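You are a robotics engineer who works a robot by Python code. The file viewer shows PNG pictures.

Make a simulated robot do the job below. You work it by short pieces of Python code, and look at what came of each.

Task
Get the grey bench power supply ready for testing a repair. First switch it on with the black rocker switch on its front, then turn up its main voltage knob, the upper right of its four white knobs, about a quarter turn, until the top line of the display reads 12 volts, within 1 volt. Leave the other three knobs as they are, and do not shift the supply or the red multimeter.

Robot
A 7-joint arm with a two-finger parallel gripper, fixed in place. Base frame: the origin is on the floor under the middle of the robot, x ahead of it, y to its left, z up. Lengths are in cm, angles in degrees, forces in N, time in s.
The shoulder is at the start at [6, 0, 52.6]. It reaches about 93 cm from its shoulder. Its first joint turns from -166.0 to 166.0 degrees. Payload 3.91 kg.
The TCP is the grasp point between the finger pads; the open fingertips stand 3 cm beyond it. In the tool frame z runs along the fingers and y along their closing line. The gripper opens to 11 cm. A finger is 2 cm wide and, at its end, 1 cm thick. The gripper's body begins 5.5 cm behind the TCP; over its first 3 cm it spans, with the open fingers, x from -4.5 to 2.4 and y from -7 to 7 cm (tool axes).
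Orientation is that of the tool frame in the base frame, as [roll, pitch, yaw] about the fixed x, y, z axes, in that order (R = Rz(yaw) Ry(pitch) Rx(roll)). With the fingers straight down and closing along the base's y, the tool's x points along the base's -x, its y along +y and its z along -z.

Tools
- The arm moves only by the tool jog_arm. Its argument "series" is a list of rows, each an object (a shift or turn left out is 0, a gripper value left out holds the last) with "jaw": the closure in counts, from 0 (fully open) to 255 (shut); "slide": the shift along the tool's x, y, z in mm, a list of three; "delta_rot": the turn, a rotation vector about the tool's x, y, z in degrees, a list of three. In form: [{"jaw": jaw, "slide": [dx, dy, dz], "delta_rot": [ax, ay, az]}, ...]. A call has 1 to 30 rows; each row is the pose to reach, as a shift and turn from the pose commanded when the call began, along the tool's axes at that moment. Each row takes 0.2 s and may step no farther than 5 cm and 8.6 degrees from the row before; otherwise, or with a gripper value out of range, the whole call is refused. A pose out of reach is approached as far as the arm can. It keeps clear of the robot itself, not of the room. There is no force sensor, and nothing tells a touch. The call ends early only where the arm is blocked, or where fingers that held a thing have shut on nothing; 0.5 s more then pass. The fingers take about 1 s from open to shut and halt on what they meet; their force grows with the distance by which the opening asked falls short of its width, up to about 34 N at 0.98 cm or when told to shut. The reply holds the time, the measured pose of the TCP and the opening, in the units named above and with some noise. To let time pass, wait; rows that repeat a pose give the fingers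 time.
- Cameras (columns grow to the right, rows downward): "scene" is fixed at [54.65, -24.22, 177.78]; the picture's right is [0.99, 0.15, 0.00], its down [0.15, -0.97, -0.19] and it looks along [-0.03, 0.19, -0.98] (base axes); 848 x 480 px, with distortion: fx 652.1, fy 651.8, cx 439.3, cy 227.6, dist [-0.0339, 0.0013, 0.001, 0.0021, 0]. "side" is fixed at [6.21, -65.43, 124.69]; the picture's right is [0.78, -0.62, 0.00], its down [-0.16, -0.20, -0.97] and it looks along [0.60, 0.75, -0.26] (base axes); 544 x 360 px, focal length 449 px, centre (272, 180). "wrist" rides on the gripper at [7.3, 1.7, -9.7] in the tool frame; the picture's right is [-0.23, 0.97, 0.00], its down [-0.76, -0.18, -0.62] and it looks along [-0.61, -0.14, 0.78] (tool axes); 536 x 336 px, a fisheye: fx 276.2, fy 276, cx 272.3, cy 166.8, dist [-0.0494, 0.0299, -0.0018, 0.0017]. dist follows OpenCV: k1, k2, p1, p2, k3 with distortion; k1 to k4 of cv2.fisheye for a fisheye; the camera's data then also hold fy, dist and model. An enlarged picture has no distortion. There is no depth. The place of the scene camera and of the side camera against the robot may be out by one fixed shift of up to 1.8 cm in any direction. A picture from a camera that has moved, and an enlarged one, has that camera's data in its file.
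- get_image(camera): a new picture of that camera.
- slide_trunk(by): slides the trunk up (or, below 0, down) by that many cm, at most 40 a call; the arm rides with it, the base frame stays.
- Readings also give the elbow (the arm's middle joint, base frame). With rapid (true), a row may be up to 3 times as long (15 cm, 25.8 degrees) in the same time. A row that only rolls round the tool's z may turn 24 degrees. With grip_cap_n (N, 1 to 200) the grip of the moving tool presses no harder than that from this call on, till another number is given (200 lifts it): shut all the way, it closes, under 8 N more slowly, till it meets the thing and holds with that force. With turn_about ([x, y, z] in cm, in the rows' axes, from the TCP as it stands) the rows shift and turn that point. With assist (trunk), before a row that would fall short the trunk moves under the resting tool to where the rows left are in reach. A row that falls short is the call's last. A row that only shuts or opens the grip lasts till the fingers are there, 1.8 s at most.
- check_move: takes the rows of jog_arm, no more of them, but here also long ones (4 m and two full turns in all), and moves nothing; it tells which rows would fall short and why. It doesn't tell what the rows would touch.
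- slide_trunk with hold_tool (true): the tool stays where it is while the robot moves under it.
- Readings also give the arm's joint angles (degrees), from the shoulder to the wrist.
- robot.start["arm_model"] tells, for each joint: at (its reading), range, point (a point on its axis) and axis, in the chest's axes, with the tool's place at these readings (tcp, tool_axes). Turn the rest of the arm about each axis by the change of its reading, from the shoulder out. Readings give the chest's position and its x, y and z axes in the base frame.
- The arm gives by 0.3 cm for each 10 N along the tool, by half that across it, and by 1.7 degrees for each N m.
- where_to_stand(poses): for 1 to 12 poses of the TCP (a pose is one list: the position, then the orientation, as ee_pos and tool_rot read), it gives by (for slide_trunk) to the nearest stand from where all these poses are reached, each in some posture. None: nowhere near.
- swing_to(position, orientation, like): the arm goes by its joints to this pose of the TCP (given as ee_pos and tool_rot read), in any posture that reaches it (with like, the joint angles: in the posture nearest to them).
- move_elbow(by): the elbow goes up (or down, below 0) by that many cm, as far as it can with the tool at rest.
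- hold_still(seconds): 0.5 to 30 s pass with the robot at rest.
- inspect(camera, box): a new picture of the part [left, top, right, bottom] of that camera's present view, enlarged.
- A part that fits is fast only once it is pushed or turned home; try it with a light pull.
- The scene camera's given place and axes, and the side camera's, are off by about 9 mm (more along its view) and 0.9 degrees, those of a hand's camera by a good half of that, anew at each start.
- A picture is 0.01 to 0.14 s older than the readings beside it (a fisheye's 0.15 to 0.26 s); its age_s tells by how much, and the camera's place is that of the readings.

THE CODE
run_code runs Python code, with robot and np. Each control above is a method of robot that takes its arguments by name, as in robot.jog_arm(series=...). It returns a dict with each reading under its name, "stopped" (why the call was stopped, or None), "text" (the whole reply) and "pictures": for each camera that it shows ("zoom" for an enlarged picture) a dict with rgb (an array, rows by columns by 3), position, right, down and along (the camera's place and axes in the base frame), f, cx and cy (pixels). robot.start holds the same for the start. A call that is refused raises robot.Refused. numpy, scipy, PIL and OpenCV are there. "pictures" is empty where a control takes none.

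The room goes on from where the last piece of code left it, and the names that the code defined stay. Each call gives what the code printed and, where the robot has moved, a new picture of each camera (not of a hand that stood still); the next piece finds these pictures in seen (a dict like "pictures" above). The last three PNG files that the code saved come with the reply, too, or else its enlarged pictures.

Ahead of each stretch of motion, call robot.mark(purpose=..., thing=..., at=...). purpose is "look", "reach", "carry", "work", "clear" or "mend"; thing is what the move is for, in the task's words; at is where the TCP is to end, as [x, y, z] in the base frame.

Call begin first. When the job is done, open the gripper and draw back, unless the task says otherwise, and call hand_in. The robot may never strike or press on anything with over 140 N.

Request:
begin()

```text
The code runs in /workdir/runs/start0.
clock: 0.0
ee_pos: [33.06, -6.13, 83.1]
tool_rot: [-179.9, 0.0, -180.0]
grip_width: 11.02
joint angles: [15.0, -12.2, 1.4, 85.4, 0.3, 106.8, -13.5]
elbow: [1.97, 1.08, 90.08]
trunk travel left (down, up): [-8.1, 10.9]
chest position: [-0.01, 0.03, 52.52]
chest axes: [[1.0, 0.0, -0.0004], [0.0, 1.0, -0.0009], [0.0004, 0.0009, 1.0]]
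at 0 s; pictures: scene, wrist, side
```

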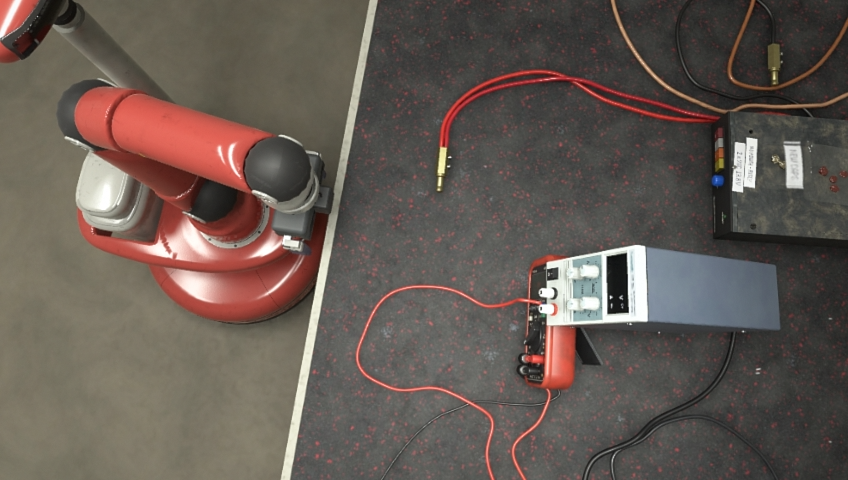

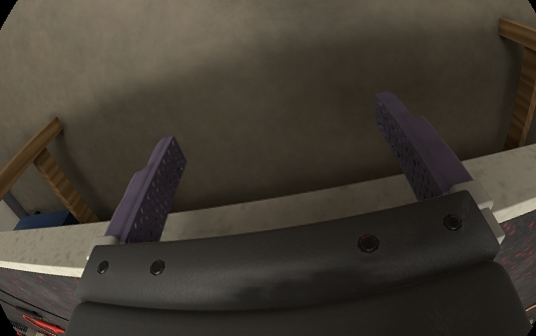

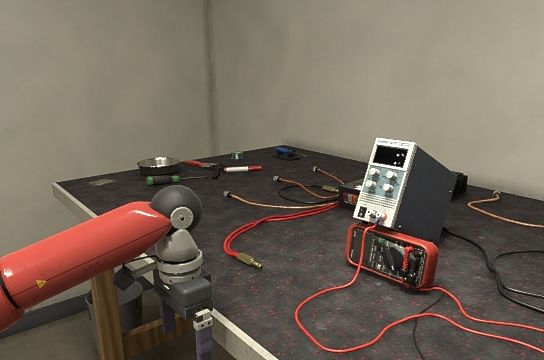

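```python
print(robot.start.keys())
print(robot.start['arm_model'])
from PIL import Image
r1=robot.inspect(camera='scene',box=[510,230,670,350])
r2=robot.inspect(camera='side',box=[335,125,465,245])
r3=robot.inspect(camera='side',box=[320,120,500,310])
for r in (r1,r2,r3):
    print(r['text']); z=r['pictures']['zoom']; print({k:v for k,v in z.items() if k!='rgb'}, z['rgb'].shape)
```

```text
dict_keys(['stopped', 'text', 'clock', 'ee_pos', 'tool_rot', 'grip_width', 'joint angles', 'elbow', 'trunk travel left (down, up)', 'chest position', 'chest axes', 'pictures', 'arm_model'])
{'at': [15.01, -12.22, 1.44, 85.4, 0.32, 106.82, -13.51], 'range': [[-164.0, 164.0], [-84.0, 118.0], [-147.0, 147.0], [2.0, 147.0], [-164.0, 164.0], [-115.0, 115.0], [-172.0, 172.0]], 'point': [[5.99, -0.03, -16.73], [5.98, -0.05, 0.02], [3.68, 0.56, 11.0], [1.92, 1.1, 37.42], [11.15, -1.1, 44.26], [33.02, -6.36, 51.06], [33.02, -6.35, 44.06]], 'axis': [[0.0004, 0.0009, -1.0], [0.2589, 0.9659, 0.001], [-0.2048, 0.0539, 0.9773], [0.2351, 0.972, -0.0043], [0.9307, -0.2238, 0.2894], [0.2336, 0.9723, 0.0009], [0.0003, 0.0009, -1.0]], 'slides': [False, False, False, False, False, False, False], 'tcp': [33.03, -6.34, 30.56], 'tool_axes': [[-1.0, -0.0001, -0.0003], [-0.0001, 1.0, 0.0009], [0.0003, 0.0009, -1.0]]}
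4.00 times; it has an f, cx and cy of its own
{'position': array([ 54.65, -24.22, 177.78]), 'right': array([0.9886, 0.1503, 0.    ]), 'down': array([ 0.1474, -0.9698, -0.1944]), 'along': array([-0.0292,  0.1922, -0.9809]), 'f': 2608.1, 'cx': -180.0, 'cy': -9.4, 'age_s': 0.074} (482, 848, 3)
3.00 times; it has an f, cx and cy of its own
{'position': array([  6.21, -65.43, 124.69]), 'right': array([ 0.7811, -0.6244,  0.    ]), 'down': array([-0.1605, -0.2007, -0.9664]), 'along': array([ 0.6035,  0.7548, -0.257 ]), 'f': 1345.8, 'cx': -112.0, 'cy': 165.0, 'age_s': 0.073} (360, 544, 3)
1.89 times; it has an f, cx and cy of its own
{'position': array([  6.21, -65.43, 124.69]), 'right': array([ 0.7811, -0.6244,  0.    ]), 'down': array([-0.1605, -0.2007, -0.9664]), 'along': array([ 0.6035,  0.7548, -0.257 ]), 'f': 850.0, 'cx': 28.6, 'cy': 113.7, 'age_s': 0.073} (360, 544, 3)
at 0 s; pictures: 002_zoom.png, 003_zoom.png, 004_zoom.png
```

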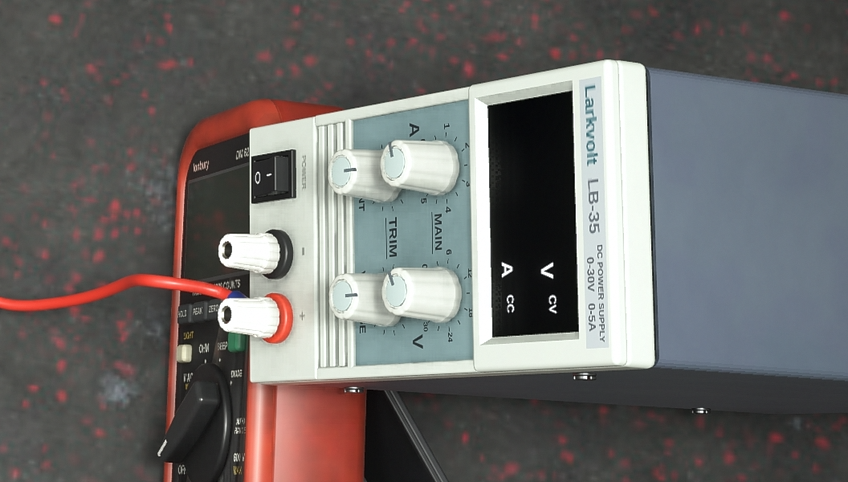

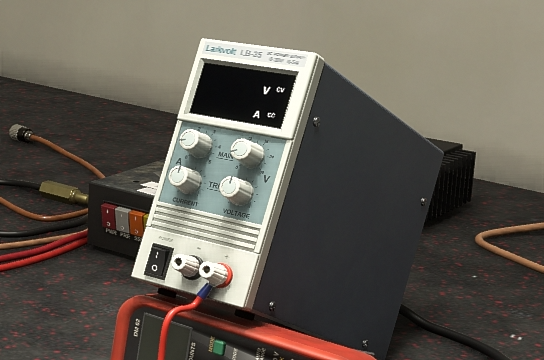

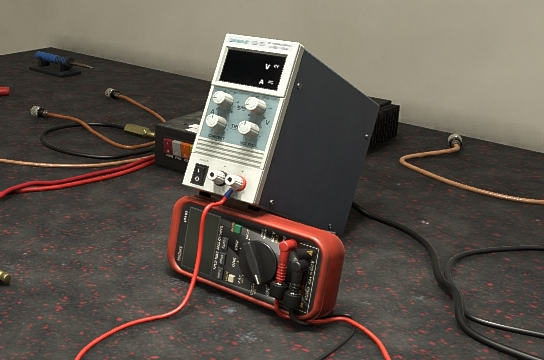

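```python
import cv2
def zoom(cam,box):
    r=robot.inspect(camera=cam,box=box); z=r['pictures']['zoom']; print(r['text'][:20],z['f'],z['cx'],z['cy']); return z
def save(z,name,s=2):
    im=Image.fromarray(z['rgb']); im=im.resize((im.width*s,im.height*s),Image.BICUBIC); im.save(name)
zs=zoom('scene',[530,241,665,331])
zd=zoom('side',[340,133,440,233])
zd2=zoom('side',[340,178,430,238])
save(zs,'a.png',2); save(zd,'b.png',3); save(zd2,'c.png',3)
```

```text
5.34 times; it has a 3479.9 -421.7 -71.4
3.60 times; it has a 1614.9 -152.8 169.2
6.00 times; it has a 2691.6 -406.0 12.0
at 0 s; pictures: a.png, b.png, c.png
```

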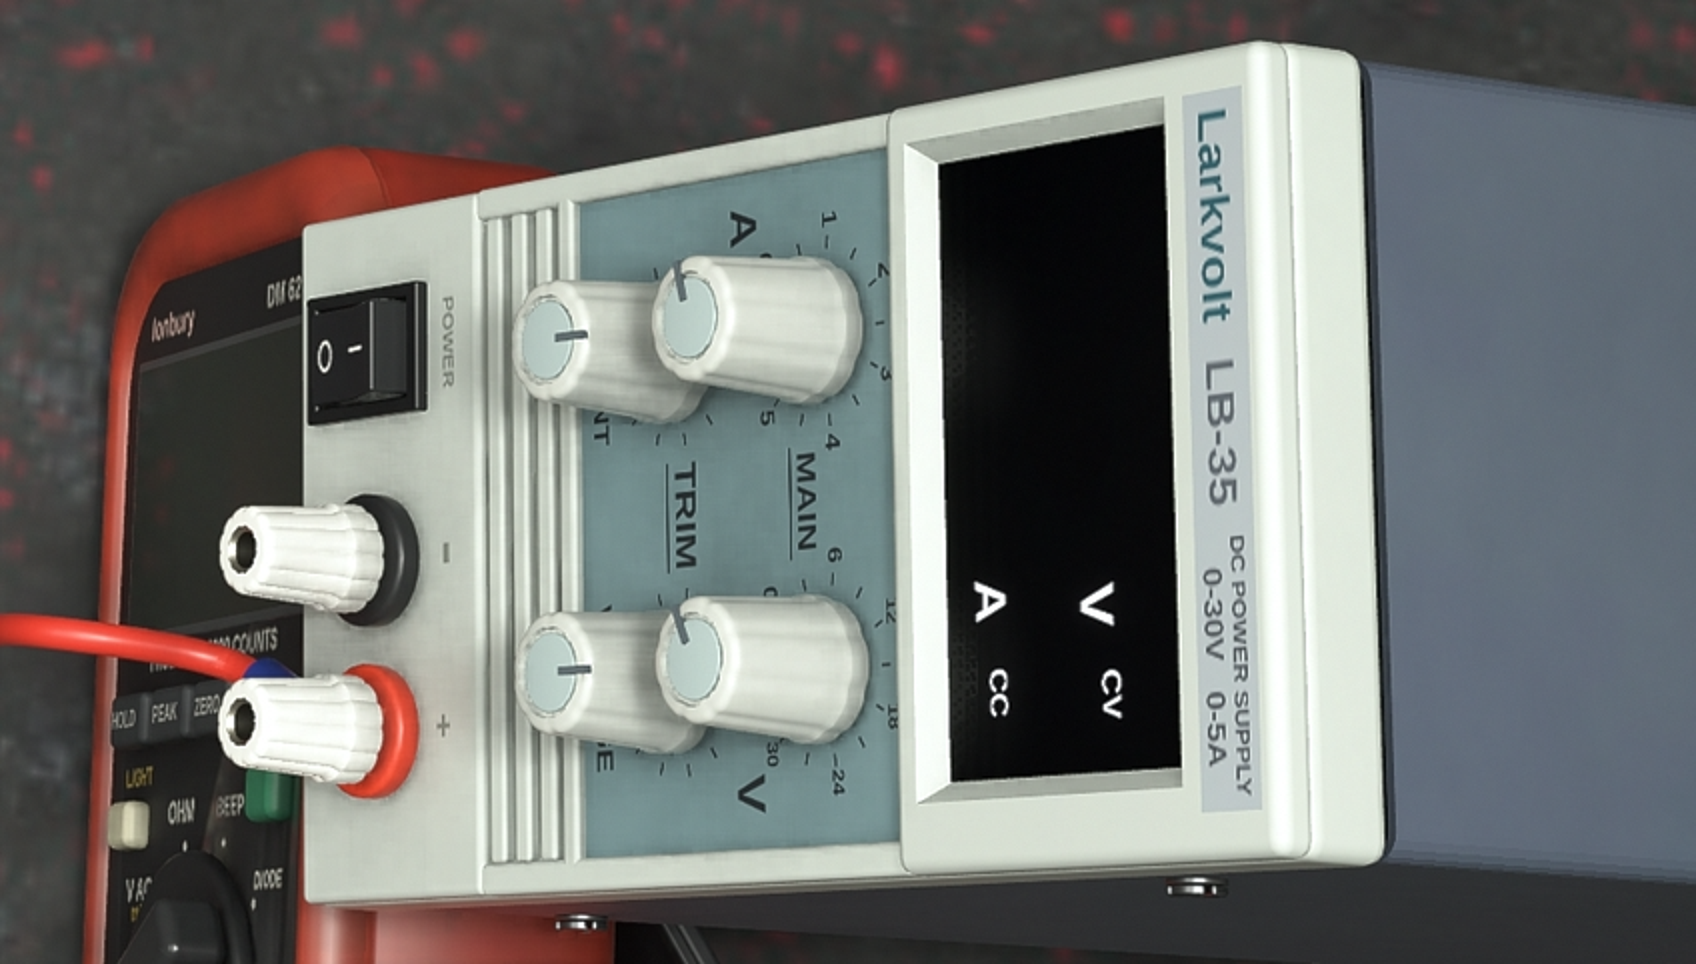

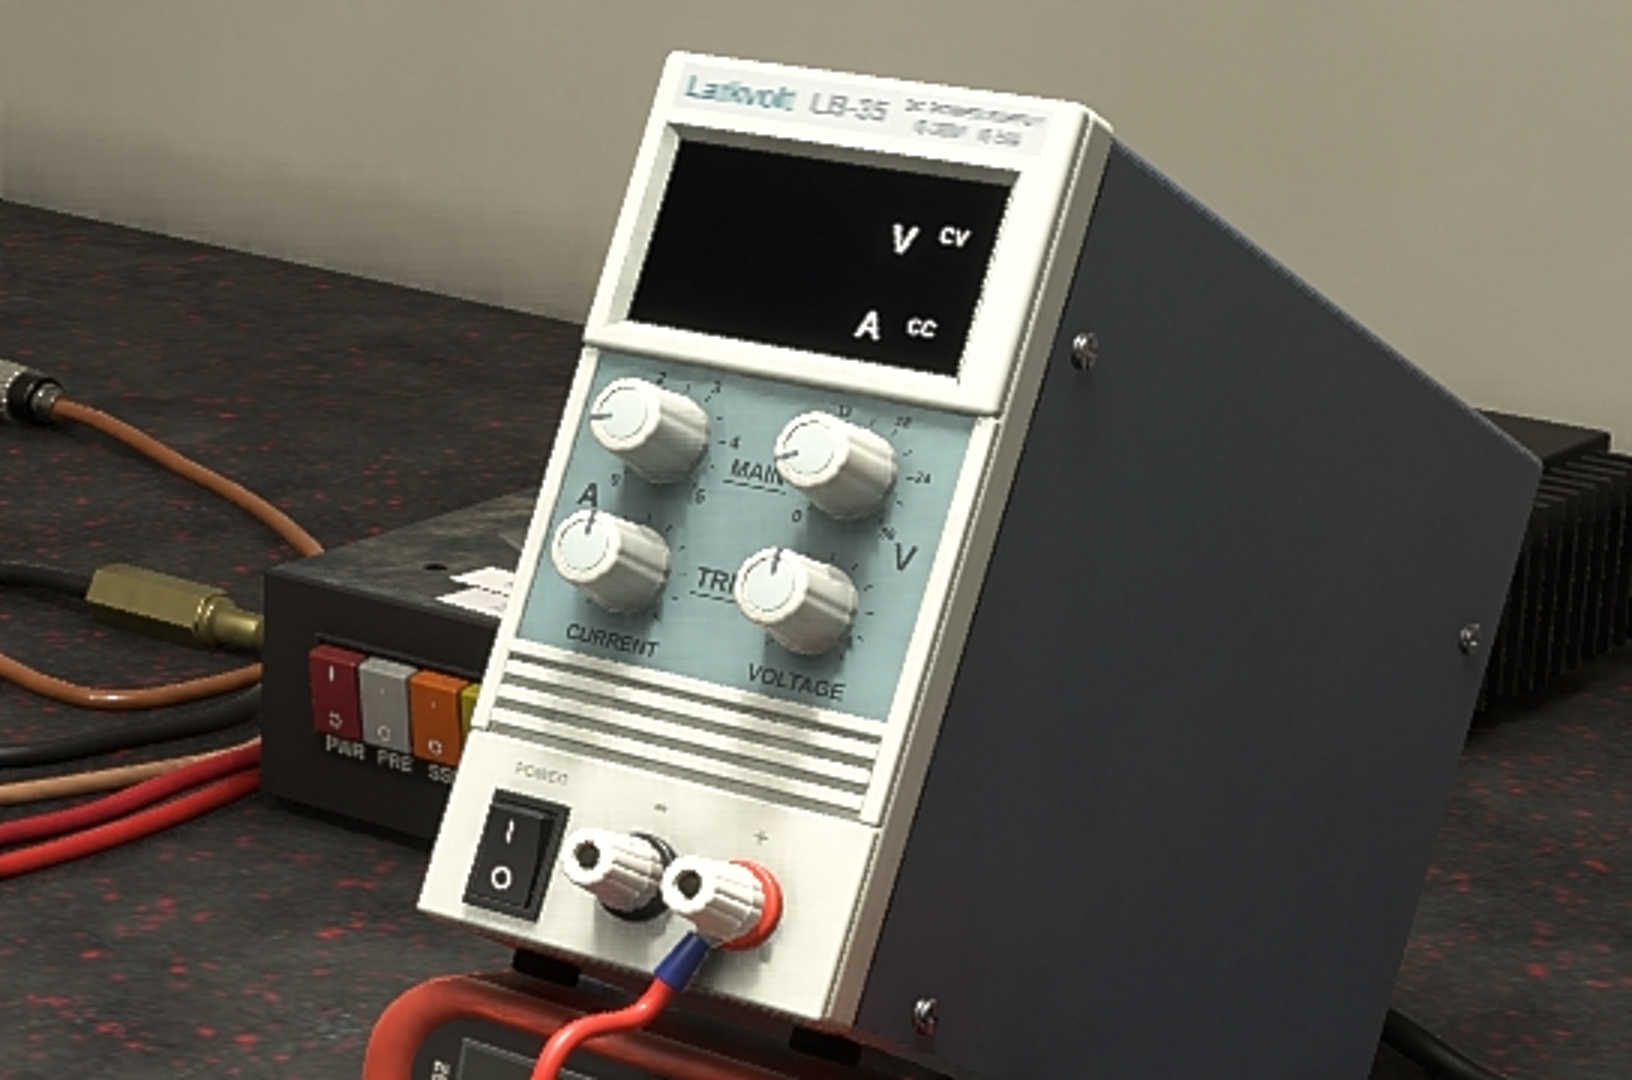

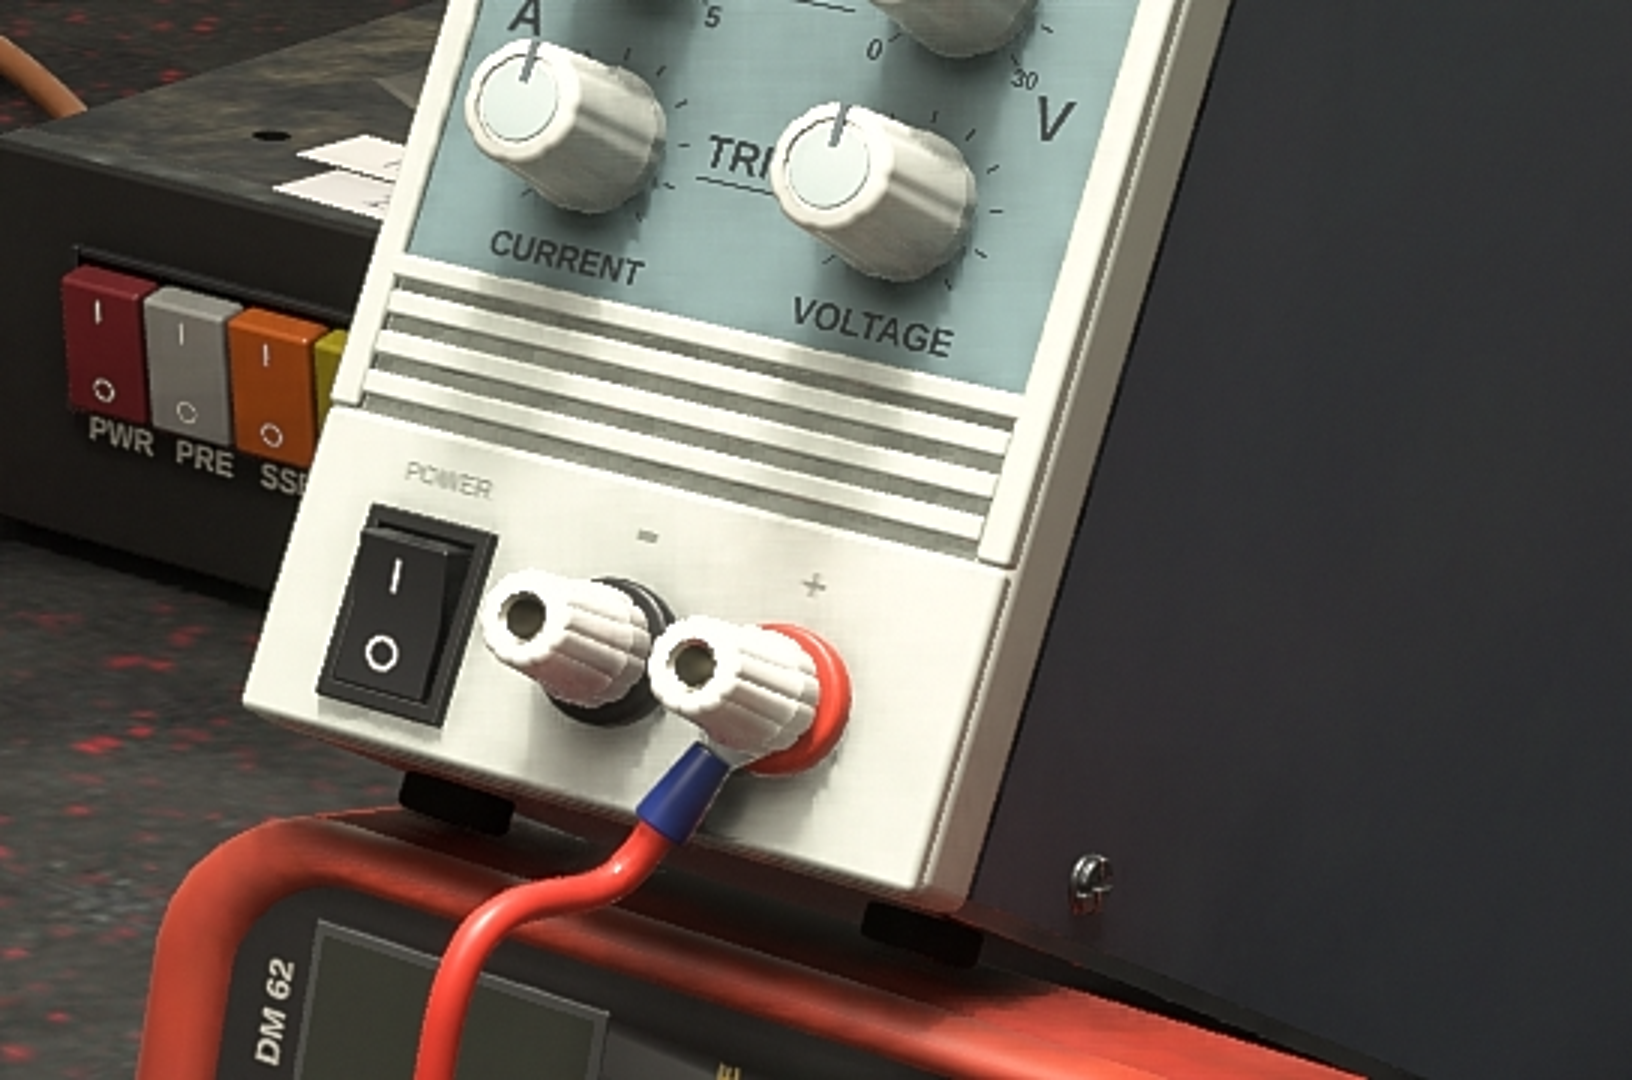

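```python
def ray(z,uv,s=1):
    u=(uv[0]+0.5)/s-0.5; v=(uv[1]+0.5)/s-0.5
    d=np.array(z['along'])+np.array(z['right'])*(u-z['cx'])/z['f']+np.array(z['down'])*(v-z['cy'])/z['f']
    return np.array(z['position'],float), d/np.linalg.norm(d)
def tri(rs):
    A=np.zeros((3,3));b=np.zeros(3)
    for o,d in rs:
        M=np.eye(3)-np.outer(d,d);A+=M;b+=M@o
    p=np.linalg.solve(A,b)
    return p,[np.linalg.norm(np.cross(p-o,d)) for o,d in rs]
F={'kV':((693,661),'b',(808,447)),'kA':((690,319),'b',(622,411)),'tV':((551,672),'c',(827,165)),'tA':((548,340),'c',(518,98)),
'pB':((240,550),'c',(524,616)),'pR':((238,722),'c',(694,666)),'I':((355,349),'c',(396,577)),'O':((324,356),'c',(381,653)),
'fTL':((426,281),'c',(372,505)),'fTR':((427,409),'c',(497,535)),'fBL':((308,299),'c',(317,692)),'fBR':((309,425),'c',(441,727)),
'minus':((446,552),'c',(647,536)),'plus':((443,725),'c',(814,585)),'dV':((1097,604),'b',(904,240)),'dA':((990,603),'b',(868,326)),
'lV':((752,795),'c',(1054,120)),'lA':((742,229),'b',(588,494)),'BL':((305,228),'c',(245,703)),'BR':((308,902),'c',(915,890)),
's1':((1197,887),'b',(1085,351)),'s2':((582,923),'c',(1092,880)),'cv':((1111,694),'b',(955,237)),'cc':((998,693),'b',(921,328)),
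'LB':((1221,432),'b',(849,107)),'Lark':((1212,216),'b',(740,93)),'POWER':((448,342),'c',(449,480)),'n24':((839,782),'b',(923,478)),'n4':((832,441),'b',(735,442)),'n5':((767,418),'c',(713,16))}
P={};RAYS={}
for k,(a,w,b) in F.items():
    RAYS[k]=[ray(zs,a,2),ray(zd if w=='b' else zd2,b,3)]
    p,e=tri(RAYS[k]);P[k]=p;print(k,p.round(2),np.round(e,2))
def plane(ks):
    X=np.array([P[k] for k in ks]);c=X.mean(0);u,s,vt=np.linalg.svd(X-c);n=vt[2]*np.sign(vt[2][2]);return c,n,((X-c)@n).round(2)
print(plane(['minus','plus','POWER','BL','BR','LB','Lark']))
print(plane(['kV','kA','tV','tA']))
print(plane(['minus','plus','POWER','BL','BR','LB','Lark','lV','lA','n24','n4','n5','dV','dA','cv','cc']))
```

```text
kV [ 70.29 -16.94 105.07] [1.18 1.18]
kA [ 69.89 -13.37 105.1 ] [1.18 1.18]
tV [ 69.26 -17.06 102.91] [1.21 1.21]
tA [ 68.85 -13.51 102.94] [1.22 1.22]
pB [ 66.48 -15.78  98.49] [1.28 1.28]
pR [ 66.69 -17.72  98.44] [1.28 1.28]
I [ 67.59 -13.22  98.  ] [1.28 1.28]
O [ 67.37 -13.25  97.24] [1.29 1.29]
fTL [ 68.23 -12.36  98.43] [1.26 1.26]
fTR [ 68.41 -13.84  98.44] [1.27 1.27]
fBL [ 67.21 -12.54  96.66] [1.32 1.32]
fBR [ 67.4  -14.02  96.64] [1.32 1.32]
minus [ 68.75 -15.48  98.77] [1.27 1.27]
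plus [ 68.93 -17.43  98.71] [1.26 1.26]
dV [ 73.63 -16.11 107.97] [1.19 1.19]
dA [ 72.9  -16.07 106.58] [1.17 1.17]
lV [ 71.46 -18.09 103.19] [1.22 1.22]
lA [ 70.73 -12.03 103.23] [1.21 1.21]
BL [ 67.13 -11.65  96.32] [1.32 1.32]
BR [ 68.04 -19.48  96.29] [1.29 1.29]
s1 [ 75.37 -18.62 106.22] [1.2 1.2]
s2 [ 71.35 -19.2   95.51] [1.3 1.3]
cv [ 73.81 -17.   108.14] [1.19 1.19]
cc [ 73.06 -16.99 106.68] [1.19 1.19]
LB [ 74.13 -14.49 109.98] [1.16 1.16]
Lark [ 73.86 -12.38 109.98] [1.18 1.18]
POWER [ 68.5  -13.1   98.83] [1.28 1.28]
n24 [ 72.07 -17.92 104.44] [1.2 1.2]
n4 [ 71.65 -14.37 104.45] [1.22 1.22]
n5 [ 71.15 -14.1  103.53] [1.23 1.23]
(array([ 69.90623904, -14.85903431, 101.26850254]), array([-0.89360194, -0.10474848,  0.43646687]), array([ 0.01,  0.02,  0.01, -0.02, -0.02, -0.01,  0.01]))
(array([ 69.57195583, -15.21993594, 104.00579162]), array([-0.89446315, -0.10496341,  0.43464738]), array([ 0., -0., -0.,  0.]))
(array([ 71.23818341, -15.41933406, 103.56923916]), array([-0.88687134, -0.11911498,  0.44639764]), array([ 0.08,  0.11,  0.04, -0.04,  0.07,  0.18,  0.17, -0.05, -0.11,
       -0.05, -0.1 , -0.1 , -0.07, -0.05, -0.05, -0.03]))
at 0 s; pictures: none, as the robot has not moved
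```

```python
from scipy.spatial.transform import Rotation as Rot, Slerp
n=np.array([-0.894,-0.105,0.4355]);n/=np.linalg.norm(n)
rt=np.cross([0,0,1],n);rt/=np.linalg.norm(rt);up=np.cross(n,rt)
print(rt,up)
for k in P: 
    d=P[k]-P['minus'];print(k,np.round([d@rt,d@up,d@n],2))
R0=np.column_stack([-up,-rt,-n]);print(np.linalg.det(R0))
def eul(R): return Rot.from_matrix(R).as_euler('xyz',degrees=True)
def Rz(a): return Rot.from_euler('z',a,degrees=True).as_matrix()
poses=[list(P['I']+9*n)+list(eul(R0)),list(P['I']+2.5*n+up)+list(eul(R0)),list(P['kV']+2*n)+list(eul(R0@Rz(-45))),list(P['kV']+2*n)+list(eul(R0@Rz(45))),list(P['kV']+8*n)+list(eul(R0@Rz(45)))]
poses=[[float(x) for x in p] for p in poses]
print(np.round(poses,1))
print(robot.where_to_stand(poses=poses)['text'])
g1=zoom('side',[110,240,290,360]); g2=zoom('scene',[230,130,400,270]); g3=zoom('wrist',[90,60,490,260])
save(g1,'a.png',2);save(g2,'b.png',1);save(g3,'c.png',2)
print({k:v for k,v in robot.start['pictures']['wrist'].items() if k!='rgb'})
```

```text
[ 0.11664787 -0.99317333  0.        ] [0.43254402 0.05080215 0.90018043]
kV [1.62 6.26 1.52]
kA [-1.96  6.3   1.51]
tV [1.63 3.87 1.51]
tA [-1.95  3.9   1.52]
pB [ 0.03 -1.24  1.93]
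pR [ 1.98 -1.3   1.93]
I [-2.38 -1.07  0.46]
O [-2.38 -1.86  0.33]
fTL [-3.16 -0.37 -0.02]
fTR [-1.67 -0.36 -0.02]
fBL [-3.11 -2.41  0.14]
fBR [-1.61 -2.43  0.12]
minus [0. 0. 0.]
plus [ 1.95 -0.08  0.01]
dV [ 1.19 10.37 -0.3 ]
dA [ 1.06  8.8  -0.25]
lV [ 2.91  5.03 -0.23]
lA [-3.19  5.05 -0.2 ]
BL [-4.   -2.71 -0.03]
BR [ 3.89 -2.74 -0.03]
s1 [ 3.89  9.41 -2.34]
s2 [ 4.   -2.   -3.36]
cv [ 2.1  10.54 -0.28]
cc [ 2.    8.91 -0.25]
LB [-0.36 12.47 -0.04]
Lark [-2.49 12.46 -0.02]
POWER [-2.39  0.07 -0.01]
n24 [ 2.81  6.41 -0.25]
n4 [-0.76  6.43 -0.24]
n5 [-1.1   5.4  -0.22]
1.0
[[  59.5  -14.2  101.9 -180.    64.2 -173.3]
 [  65.8  -13.4  100.  -180.    64.2 -173.3]
 [  68.5  -17.1  105.9 -124.4   39.5 -106.8]
 [  68.5  -17.1  105.9  124.4   39.5  120.2]
 [  63.1  -17.8  108.6  124.4   39.5  120.2]]
by: None
3.00 times; it has a 1345.8 488.0 -180.0
3.42 times; it has a 2229.8 851.4 336.1
0.98 times; it has a 271.2 231.2 278.6
{'position': array([25.83, -4.31, 92.77]), 'right': array([ 2.254e-01,  9.743e-01, -9.000e-04]), 'down': array([ 0.7621, -0.1758,  0.6231]), 'along': array([ 0.6069, -0.1412, -0.7821]), 'f': 276.2, 'cx': 272.3, 'cy': 166.8, 'fy': 276.0, 'dist': array([-0.0494,  0.0299, -0.0018,  0.0017]), 'model': 'fisheye', 'age_s': 0.208}
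at 0 s; pictures: scene, wrist, side, a.png, b.png, c.png
```

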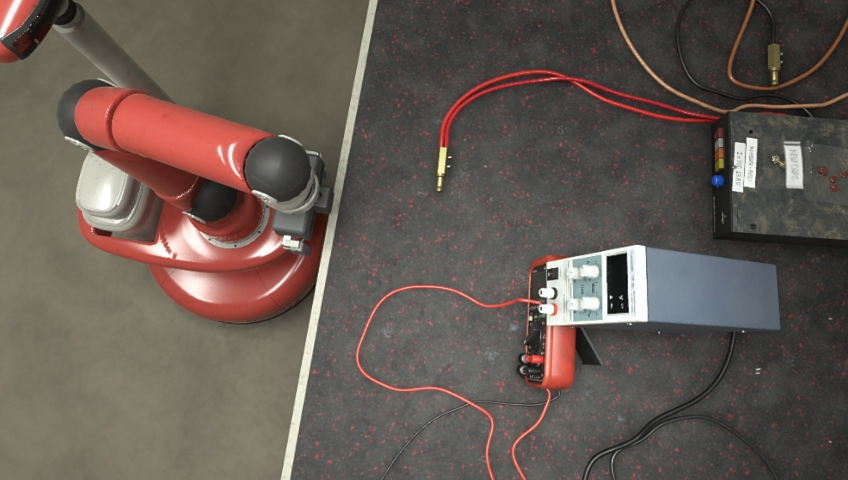

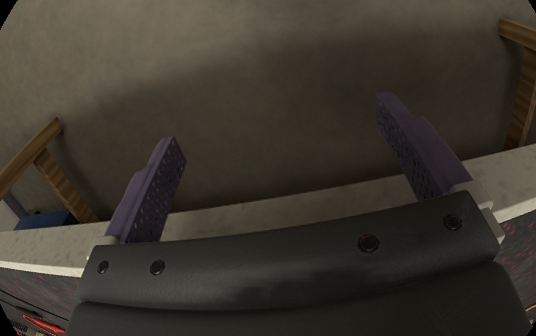

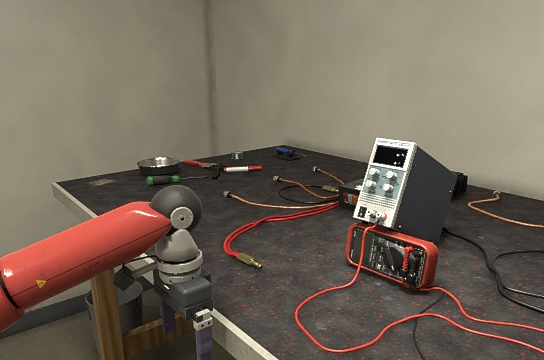

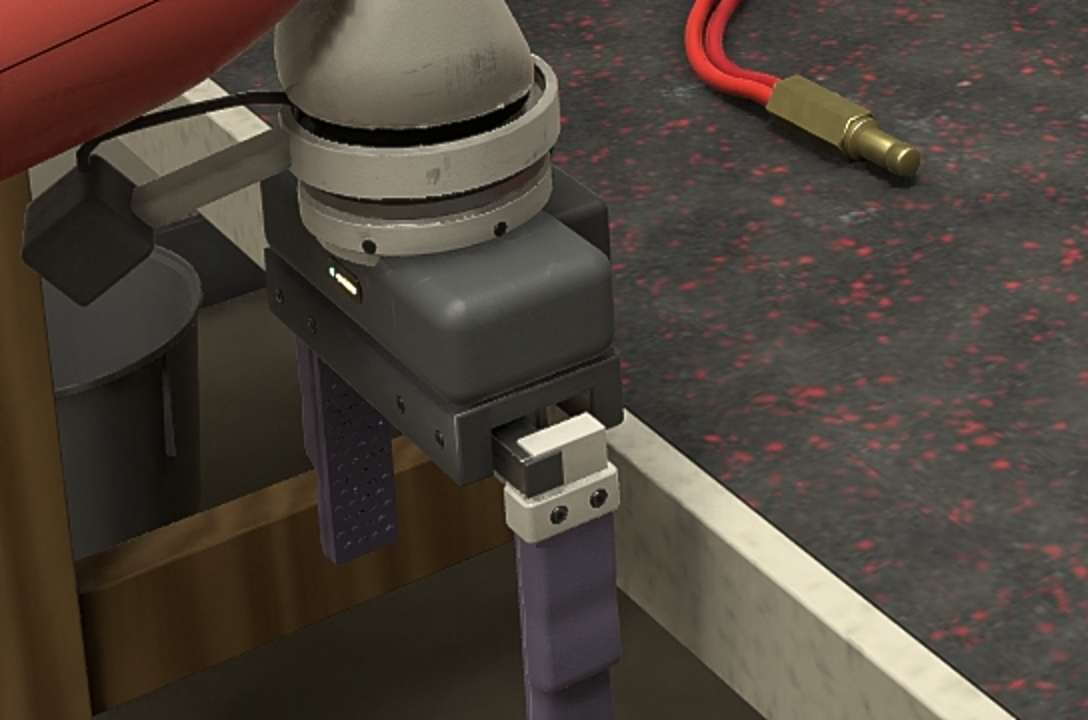

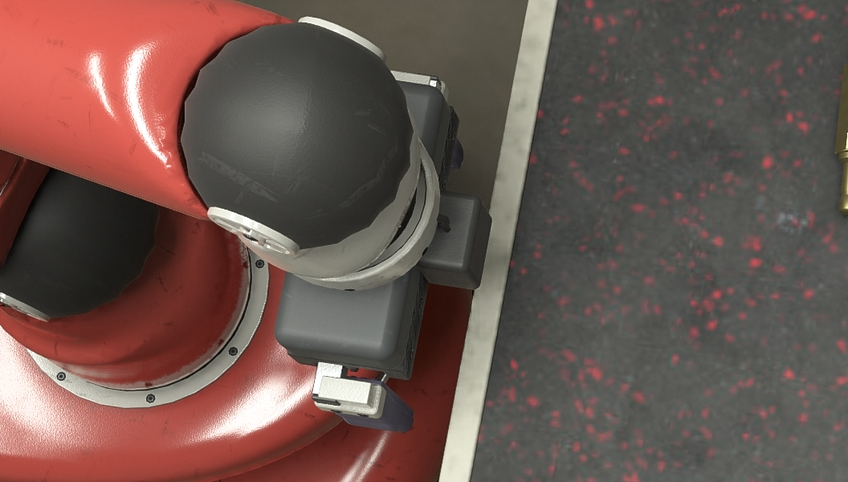

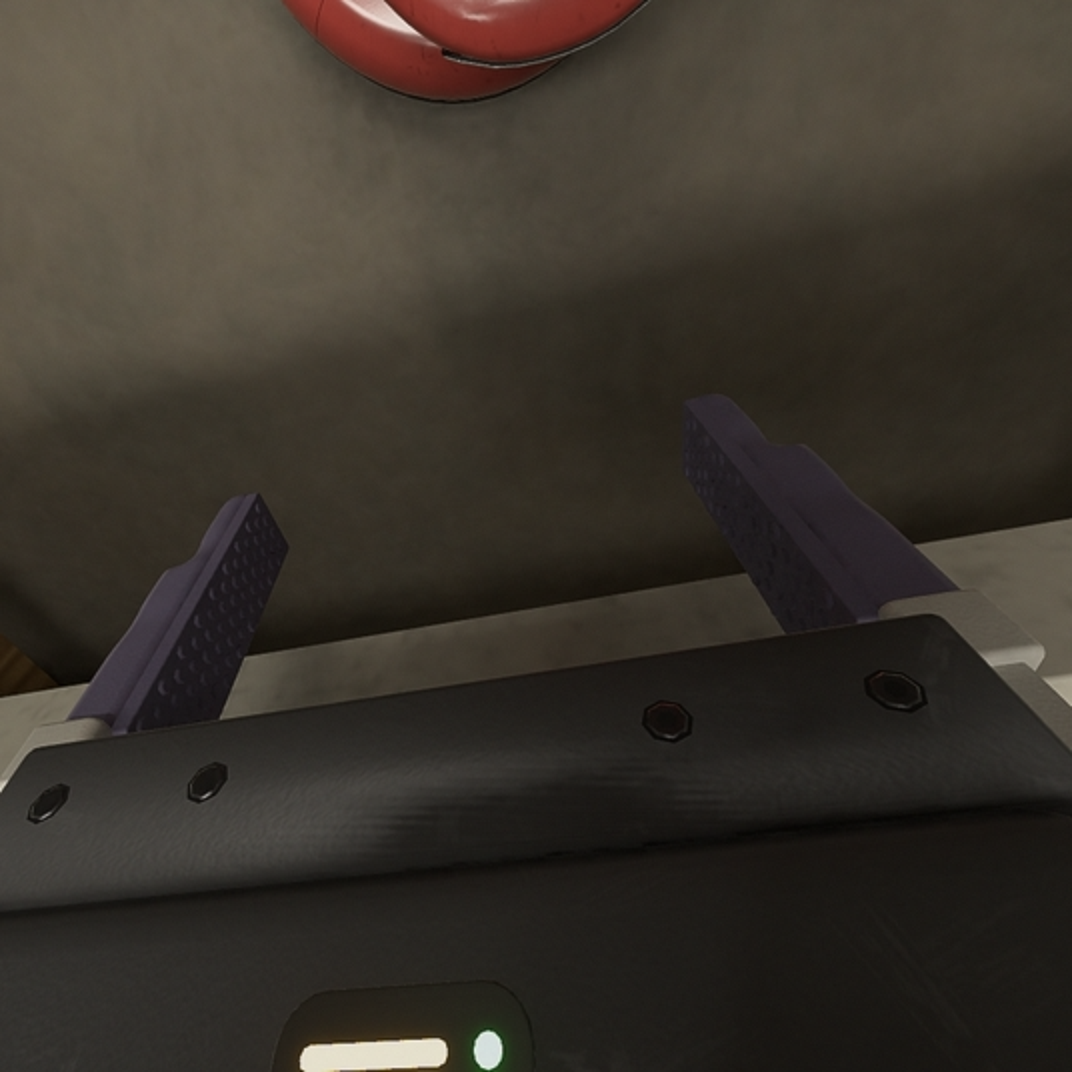

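```python
for p in poses: print(np.round(p,1),robot.where_to_stand(poses=[p])['text'])
from scipy.optimize import least_squares
AM=robot.start['arm_model']
def fk(q,allp=False):
    T=np.eye(4);pts=[]
    for i in range(7):
        a=np.array(AM['axis'][i]);a=a/np.linalg.norm(a);p=np.array(AM['point'][i])
        pts.append(T[:3,:3]@p+T[:3,3])
        R=Rot.from_rotvec(a*np.radians(q[i]-AM['at'][i])).as_matrix()
        M=np.eye(4);M[:3,:3]=R;M[:3,3]=p-R@p;T=T@M
    p=T[:3,:3]@np.array(AM['tcp'])+T[:3,3];R=T[:3,:3]@np.array(AM['tool_axes']).T
    return (p,R,np.array(pts)) if allp else (p,R)
lo,hi=np.array(AM['range']).T
def ik(p,R,cz,q0):
    def f(q):
        pp,RR=fk(q);return np.r_[pp+[0,0,cz]-p,30*Rot.from_matrix(RR.T@R).as_rotvec(),0.001*(q-q0)]
    s=least_squares(f,np.clip(q0,lo+.1,hi-.1),bounds=(lo,hi));return s.x,np.linalg.norm(s.fun[:3]),np.degrees(np.linalg.norm(s.fun[3:6])/30)
q0=np.array(AM['at'])
for cz in (52.52,58,63.4):
    for p in poses:
        q,e,a=ik(np.array(p[:3]),Rot.from_euler('xyz',p[3:],degrees=True).as_matrix(),cz,q0)
        print(cz,q.round(1),round(e,2),round(a,2),(fk(q,True)[2][[3,5]]+[0,0,cz]).round(1).tolist())
for q4 in (2,10,15,20,25,30,35,40,50):
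    q=q0.copy();q[3]=q4;pts=fk(q,True)[2];print(q4,np.linalg.norm(pts[5]-pts[1]))
```

```text
[  59.5  -14.2  101.9 -180.    64.2 -173.3] by: 10.0
[  65.8  -13.4  100.  -180.    64.2 -173.3] by: 10.0
[  68.5  -17.1  105.9 -124.4   39.5 -106.8] by: None
[ 68.5 -17.1 105.9 124.4  39.5 120.2] by: None
[ 63.1 -17.8 108.6 124.4  39.5 120.2] by: None
52.52 [ 27.8  13.8   5.1  41.4  28.1  67.1 -26.9] 0.0 0.0 [[17.3, -5.7, 88.0], [41.2, -16.3, 110.8]]
52.52 [ 24.2  24.8   9.9  28.1  19.2  67.4 -21.4] 0.0 0.0 [[23.7, -7.3, 85.0], [47.5, -15.6, 108.9]]
52.52 [ 22.8  32.2  -3.2  12.1  30.7  71.2 -66.4] 4.41 5.6 [[27.2, -9.2, 82.2], [46.9, -17.7, 109.6]]
52.52 [22.2 32.2 -6.6 12.1 33.7 71.3 23.3] 4.41 5.6 [[27.2, -9.2, 82.2], [46.9, -17.7, 109.6]]
52.52 [25.5 28.3 -8.1 12.1 37.5 76.5 23. ] 3.99 5.15 [[24.7, -9.6, 83.7], [42.1, -18.4, 112.6]]
58 [ 24.7   6.4  -0.   62.4  34.4  56.  -35.9] 0.0 0.0 [[13.2, -3.4, 94.8], [41.2, -16.3, 110.8]]
58 [ 24.7  14.9   6.3  54.6  27.9  52.8 -31. ] 0.0 0.0 [[18.2, -5.2, 93.2], [47.5, -15.6, 108.9]]
58 [ 24.6  34.6   7.5  12.1  21.3  72.3 -66.6] 1.47 1.87 [[28.3, -9.8, 86.7], [49.0, -18.7, 113.2]]
58 [23.9 34.6  2.9 12.1 25.4 72.5 22.9] 1.47 1.87 [[28.3, -9.8, 86.7], [49.0, -18.7, 113.2]]
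58 [28.2 30.5  6.8 12.1 24.6 77.8 23.1] 0.92 1.19 [[25.8, -10.2, 88.4], [44.1, -19.6, 116.4]]
63.4 [ 22.5   2.7  -2.3  76.5  39.5  47.8 -43.9] 0.0 0.0 [[11.1, -2.4, 100.6], [41.2, -16.3, 110.8]]
63.4 [ 24.5  11.    5.2  69.6  34.3  43.6 -39.4] 0.0 0.0 [[16.0, -4.3, 99.5], [47.5, -15.6, 108.9]]
63.4 [ 31.1  25.2  16.5  38.4  20.   58.7 -72.5] 0.0 0.0 [[23.0, -9.1, 95.8], [50.2, -19.3, 114.9]]
63.4 [25.5 24.7  4.5 38.4 28.4 59.7 14.8] 0.0 0.0 [[23.3, -8.0, 95.9], [50.2, -19.3, 114.9]]
63.4 [28.1 17.4  1.7 44.9 33.3 62.5 11.7] 0.0 0.0 [[19.1, -6.9, 98.0], [44.8, -19.9, 117.5]]
2 72.12799183514714
10 72.394954317354
15 72.38299259027823
20 72.23346226805756
25 71.94664933947278
30 71.52310238889129
35 70.96363160792298
40 70.26930733892151
50 68.48166849867903
at 0 s; pictures: scene, wrist, side
```

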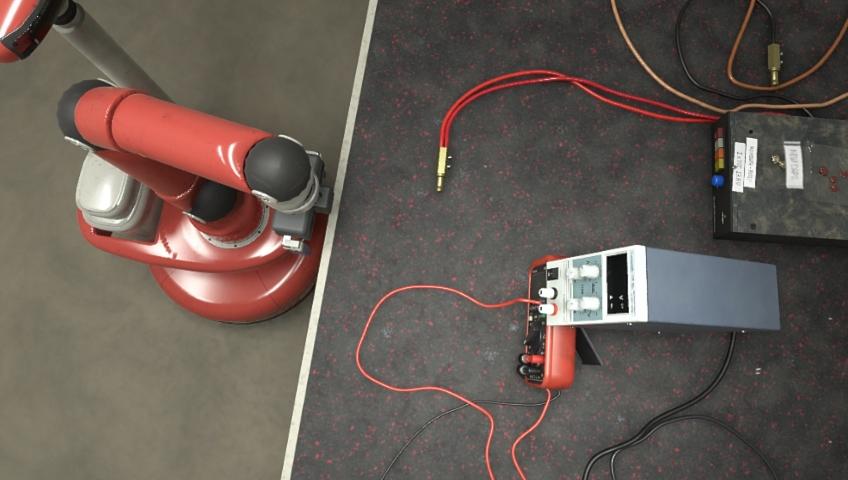

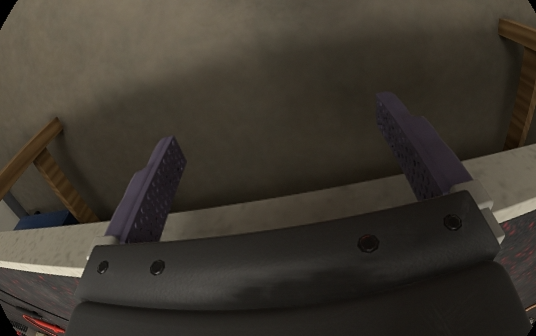

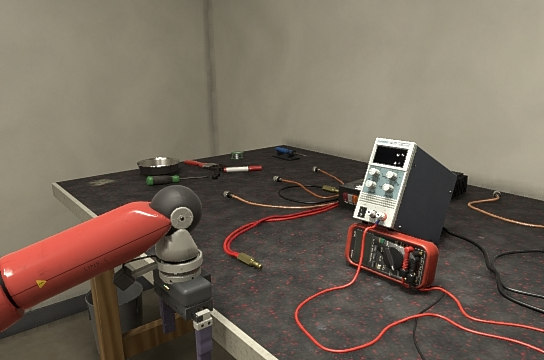

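```python
SP=robot.start['pictures']
print('plug',tri([ray(SP['scene'],(440,190)),ray(SP['side'],(260,267))]))
robot.mark(purpose='reach',thing='black rocker switch',at=[33.1,-6.1,94.0])
r=robot.slide_trunk(by=10.9);print(r['text'])
def pose(r): return np.array(r['ee_pos'],float),Rot.from_euler('xyz',r['tool_rot'],degrees=True).as_matrix()
def row(p0,Ra,p,R,jaw=None):
    d={'slide':[float(x) for x in Ra.T@(p-p0)*10],'delta_rot':[float(x) for x in Rot.from_matrix(Ra.T@R).as_rotvec(degrees=True)]}
    if jaw is not None:d['jaw']=int(jaw)
    return d
pc,Rc=pose(r)
rows=[row(pc,Rc,np.array(p[:3]),Rot.from_euler('xyz',p[3:],degrees=True).as_matrix()) for p in poses]
print(robot.check_move(series=rows)['text'])
```

```text
plug (array([52.24775579, -1.99250987, 87.04838067]), [np.float64(1.4061963377804383), np.float64(1.406196337780443)])
clock: 1.9
ee_pos: [33.02, -6.04, 93.97]
tool_rot: [-179.9, 0.0, -180.0]
grip_width: 11.02
joint angles: [15.0, -12.2, 1.5, 85.5, 0.3, 106.7, -13.5]
elbow: [2.03, 1.07, 101.35]
trunk travel left (down, up): [-19.0, 0.0]
chest position: [0.04, -0.0, 63.45]
chest axes: [[1.0, 0.0, -0.0004], [0.0, 1.0, -0.0009], [0.0004, 0.0009, 1.0]]
every row is in reach
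at 2 s; pictures: scene, wrist, side
```

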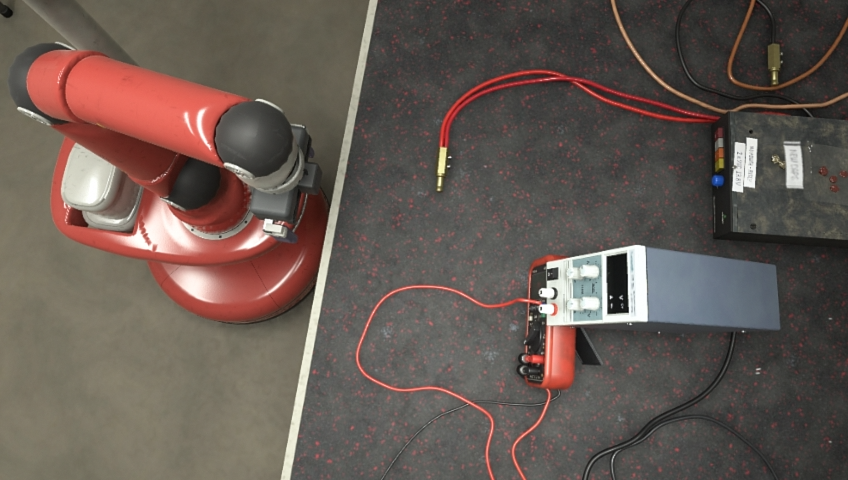

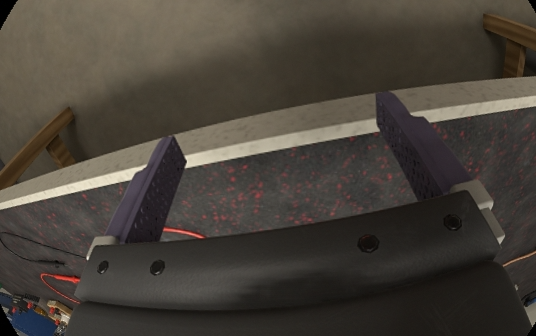

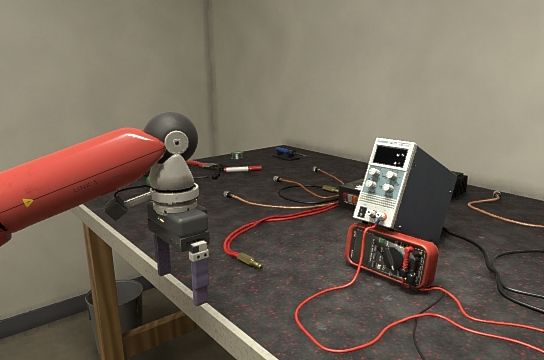

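```python
pose1=(pc,Rc)
h1=zoom('side',[135,235,240,310]); h2=zoom('scene',[240,185,330,255]); h3=zoom('wrist',[130,115,220,205]);h4=zoom('wrist',[350,75,440,165])
save(h1,'a.png',2);save(h2,'b.png',1)
Image.fromarray(np.hstack([h3['rgb'],h4['rgb']])).point(lambda v:min(255,int(v*2))).save('c.png')
print({k:v for k,v in h3.items() if k!='rgb'},h3['rgb'].shape)
print({k:v for k,v in h4.items() if k!='rgb'})
```

```text
4.80 times; it has a 2153.3 677.6 -264.0
6.85 times; it has a 4465.0 1484.9 293.3
4.96 times; it has a 1370.6 798.9 306.9
4.26 times; it has a 1177.4 -341.8 512.1
{'position': array([ 25.85,  -4.27, 103.73]), 'right': array([ 0.2271,  0.9739, -0.002 ]), 'down': array([ 0.7617, -0.1763,  0.6235]), 'along': array([ 0.6069, -0.1432, -0.7818]), 'f': 1370.6, 'cx': 798.9, 'cy': 306.9, 'age_s': 0.185} (536, 536, 3)
{'position': array([ 25.85,  -4.27, 103.73]), 'right': array([ 0.2271,  0.9739, -0.002 ]), 'down': array([ 0.7617, -0.1763,  0.6235]), 'along': array([ 0.6069, -0.1432, -0.7818]), 'f': 1177.4, 'cx': -341.8, 'cy': 512.1, 'age_s': 0.185}
at 2 s; pictures: a.png, b.png, c.png
```

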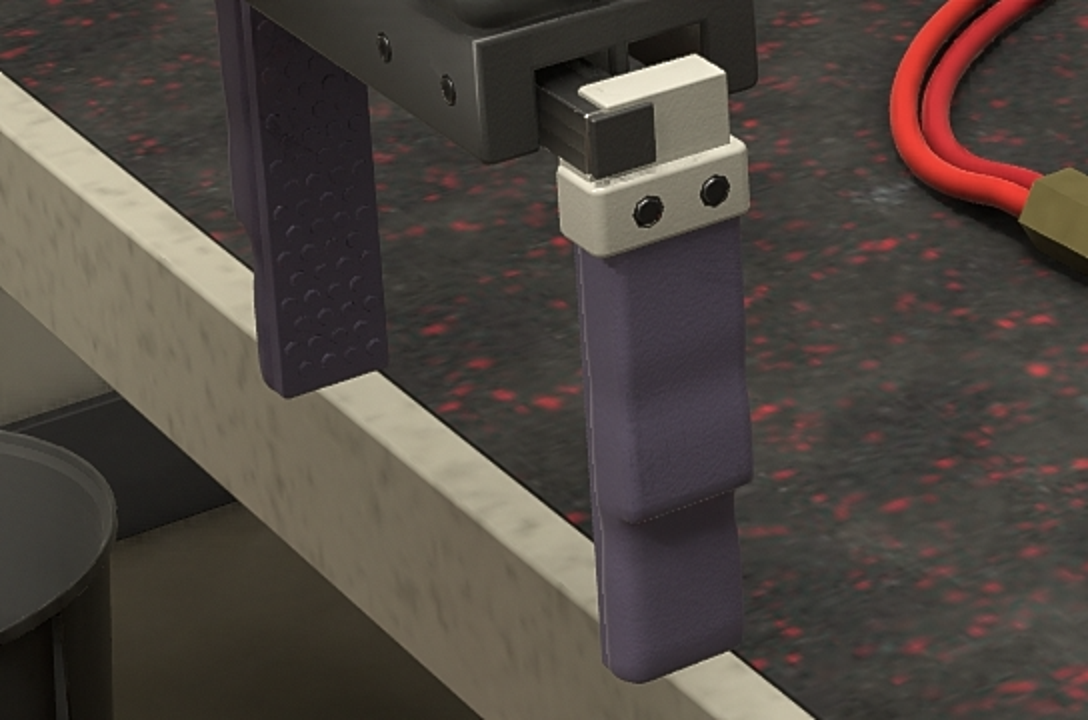

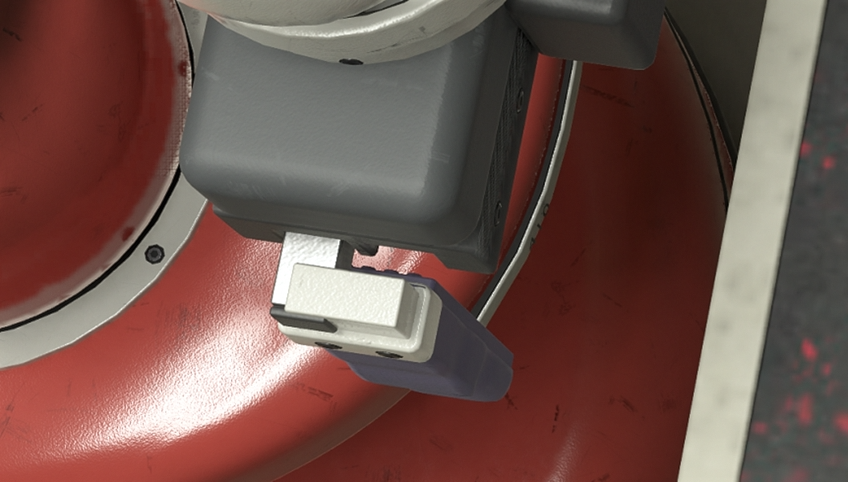

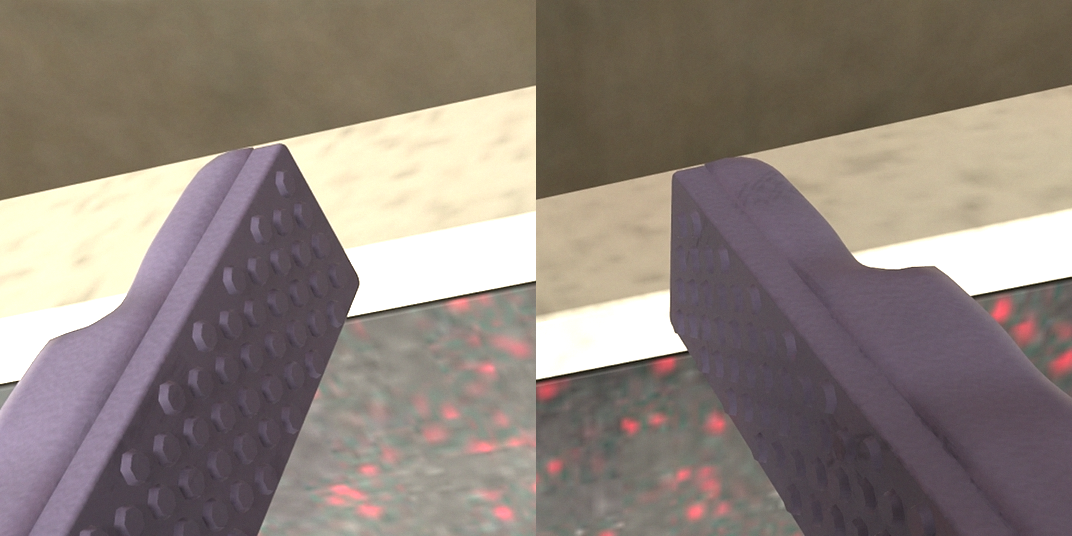

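```python
def proj(z,p,s=1):
    d=np.array(p)-z['position'];w=d@z['along']
    return (np.array([z['cx']+z['f']*(d@z['right'])/w,z['cy']+z['f']*(d@z['down'])/w])+0.5)*s-0.5
for t in ([1,-5.5,3],[-1,-5.5,3]): print(proj(h3,pc+Rc@t))
for t in ([1,5.5,3],[-1,5.5,3]): print(proj(h4,pc+Rc@t)+[536,0],proj(h1,pc+Rc@t,2))
CMD=[pc.copy(),Rc.copy()]
def go(path,**kw):
    rows=[row(CMD[0],CMD[1],*x) for x in path]
    r=robot.jog_arm(series=rows,**kw);CMD[0]=np.array(path[-1][0]);CMD[1]=path[-1][1]
    print(r['text']);print('cmd',CMD[0].round(2),eul(CMD[1]).round(1));return r
def line(p1,R1,N,jaw0=None,jaw1=None,ease=True):
    p0,Ra=CMD;rv=Rot.from_matrix(Ra.T@R1).as_rotvec();out=[]
    for i in range(1,N+1):
        t=i/N;s=(1-np.cos(np.pi*t))/2 if ease else t
        out.append((p0+(p1-p0)*s,Ra@Rot.from_rotvec(rv*s).as_matrix(),None if jaw0 is None else round(jaw0+(jaw1-jaw0)*min(1,t*1.3))))
    return out
pre=P['I']+9*n+1.0*up
robot.mark(purpose='reach',thing='black rocker switch',at=[float(x) for x in pre])
r=go(line(pre,R0,15,0,255),grip_cap_n=12)
pose2=pose(r)
```

```text
[273.25354312 124.12785111]
[352.19398891 268.7769283 ]
[645.2163562  162.40560009] [158.53984535 380.13480577]
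[644.33709835 316.3527568 ] [268.34890409 346.84126098]
clock: 5.4
ee_pos: [60.1, -14.24, 102.92]
tool_rot: [179.9, 63.8, -173.4]
grip_width: 5.86
joint angles: [17.9, 4.2, -7.7, 73.0, 39.2, 49.8, -42.6]
elbow: [11.84, -2.59, 100.57]
joints allow a turn about the tool's z of: [210.0, -130.0]
trunk travel left (down, up): [-19.0, 0.0]
chest position: [0.14, 0.09, 63.45]
chest axes: [[1.0, 0.0, -0.0014], [0.0, 1.0, -0.0004], [0.0014, 0.0004, 1.0]]
cmd [ 59.98 -14.11 102.82] [ 180.    64.2 -173.3]
at 5 s; pictures: scene, wrist, side
```

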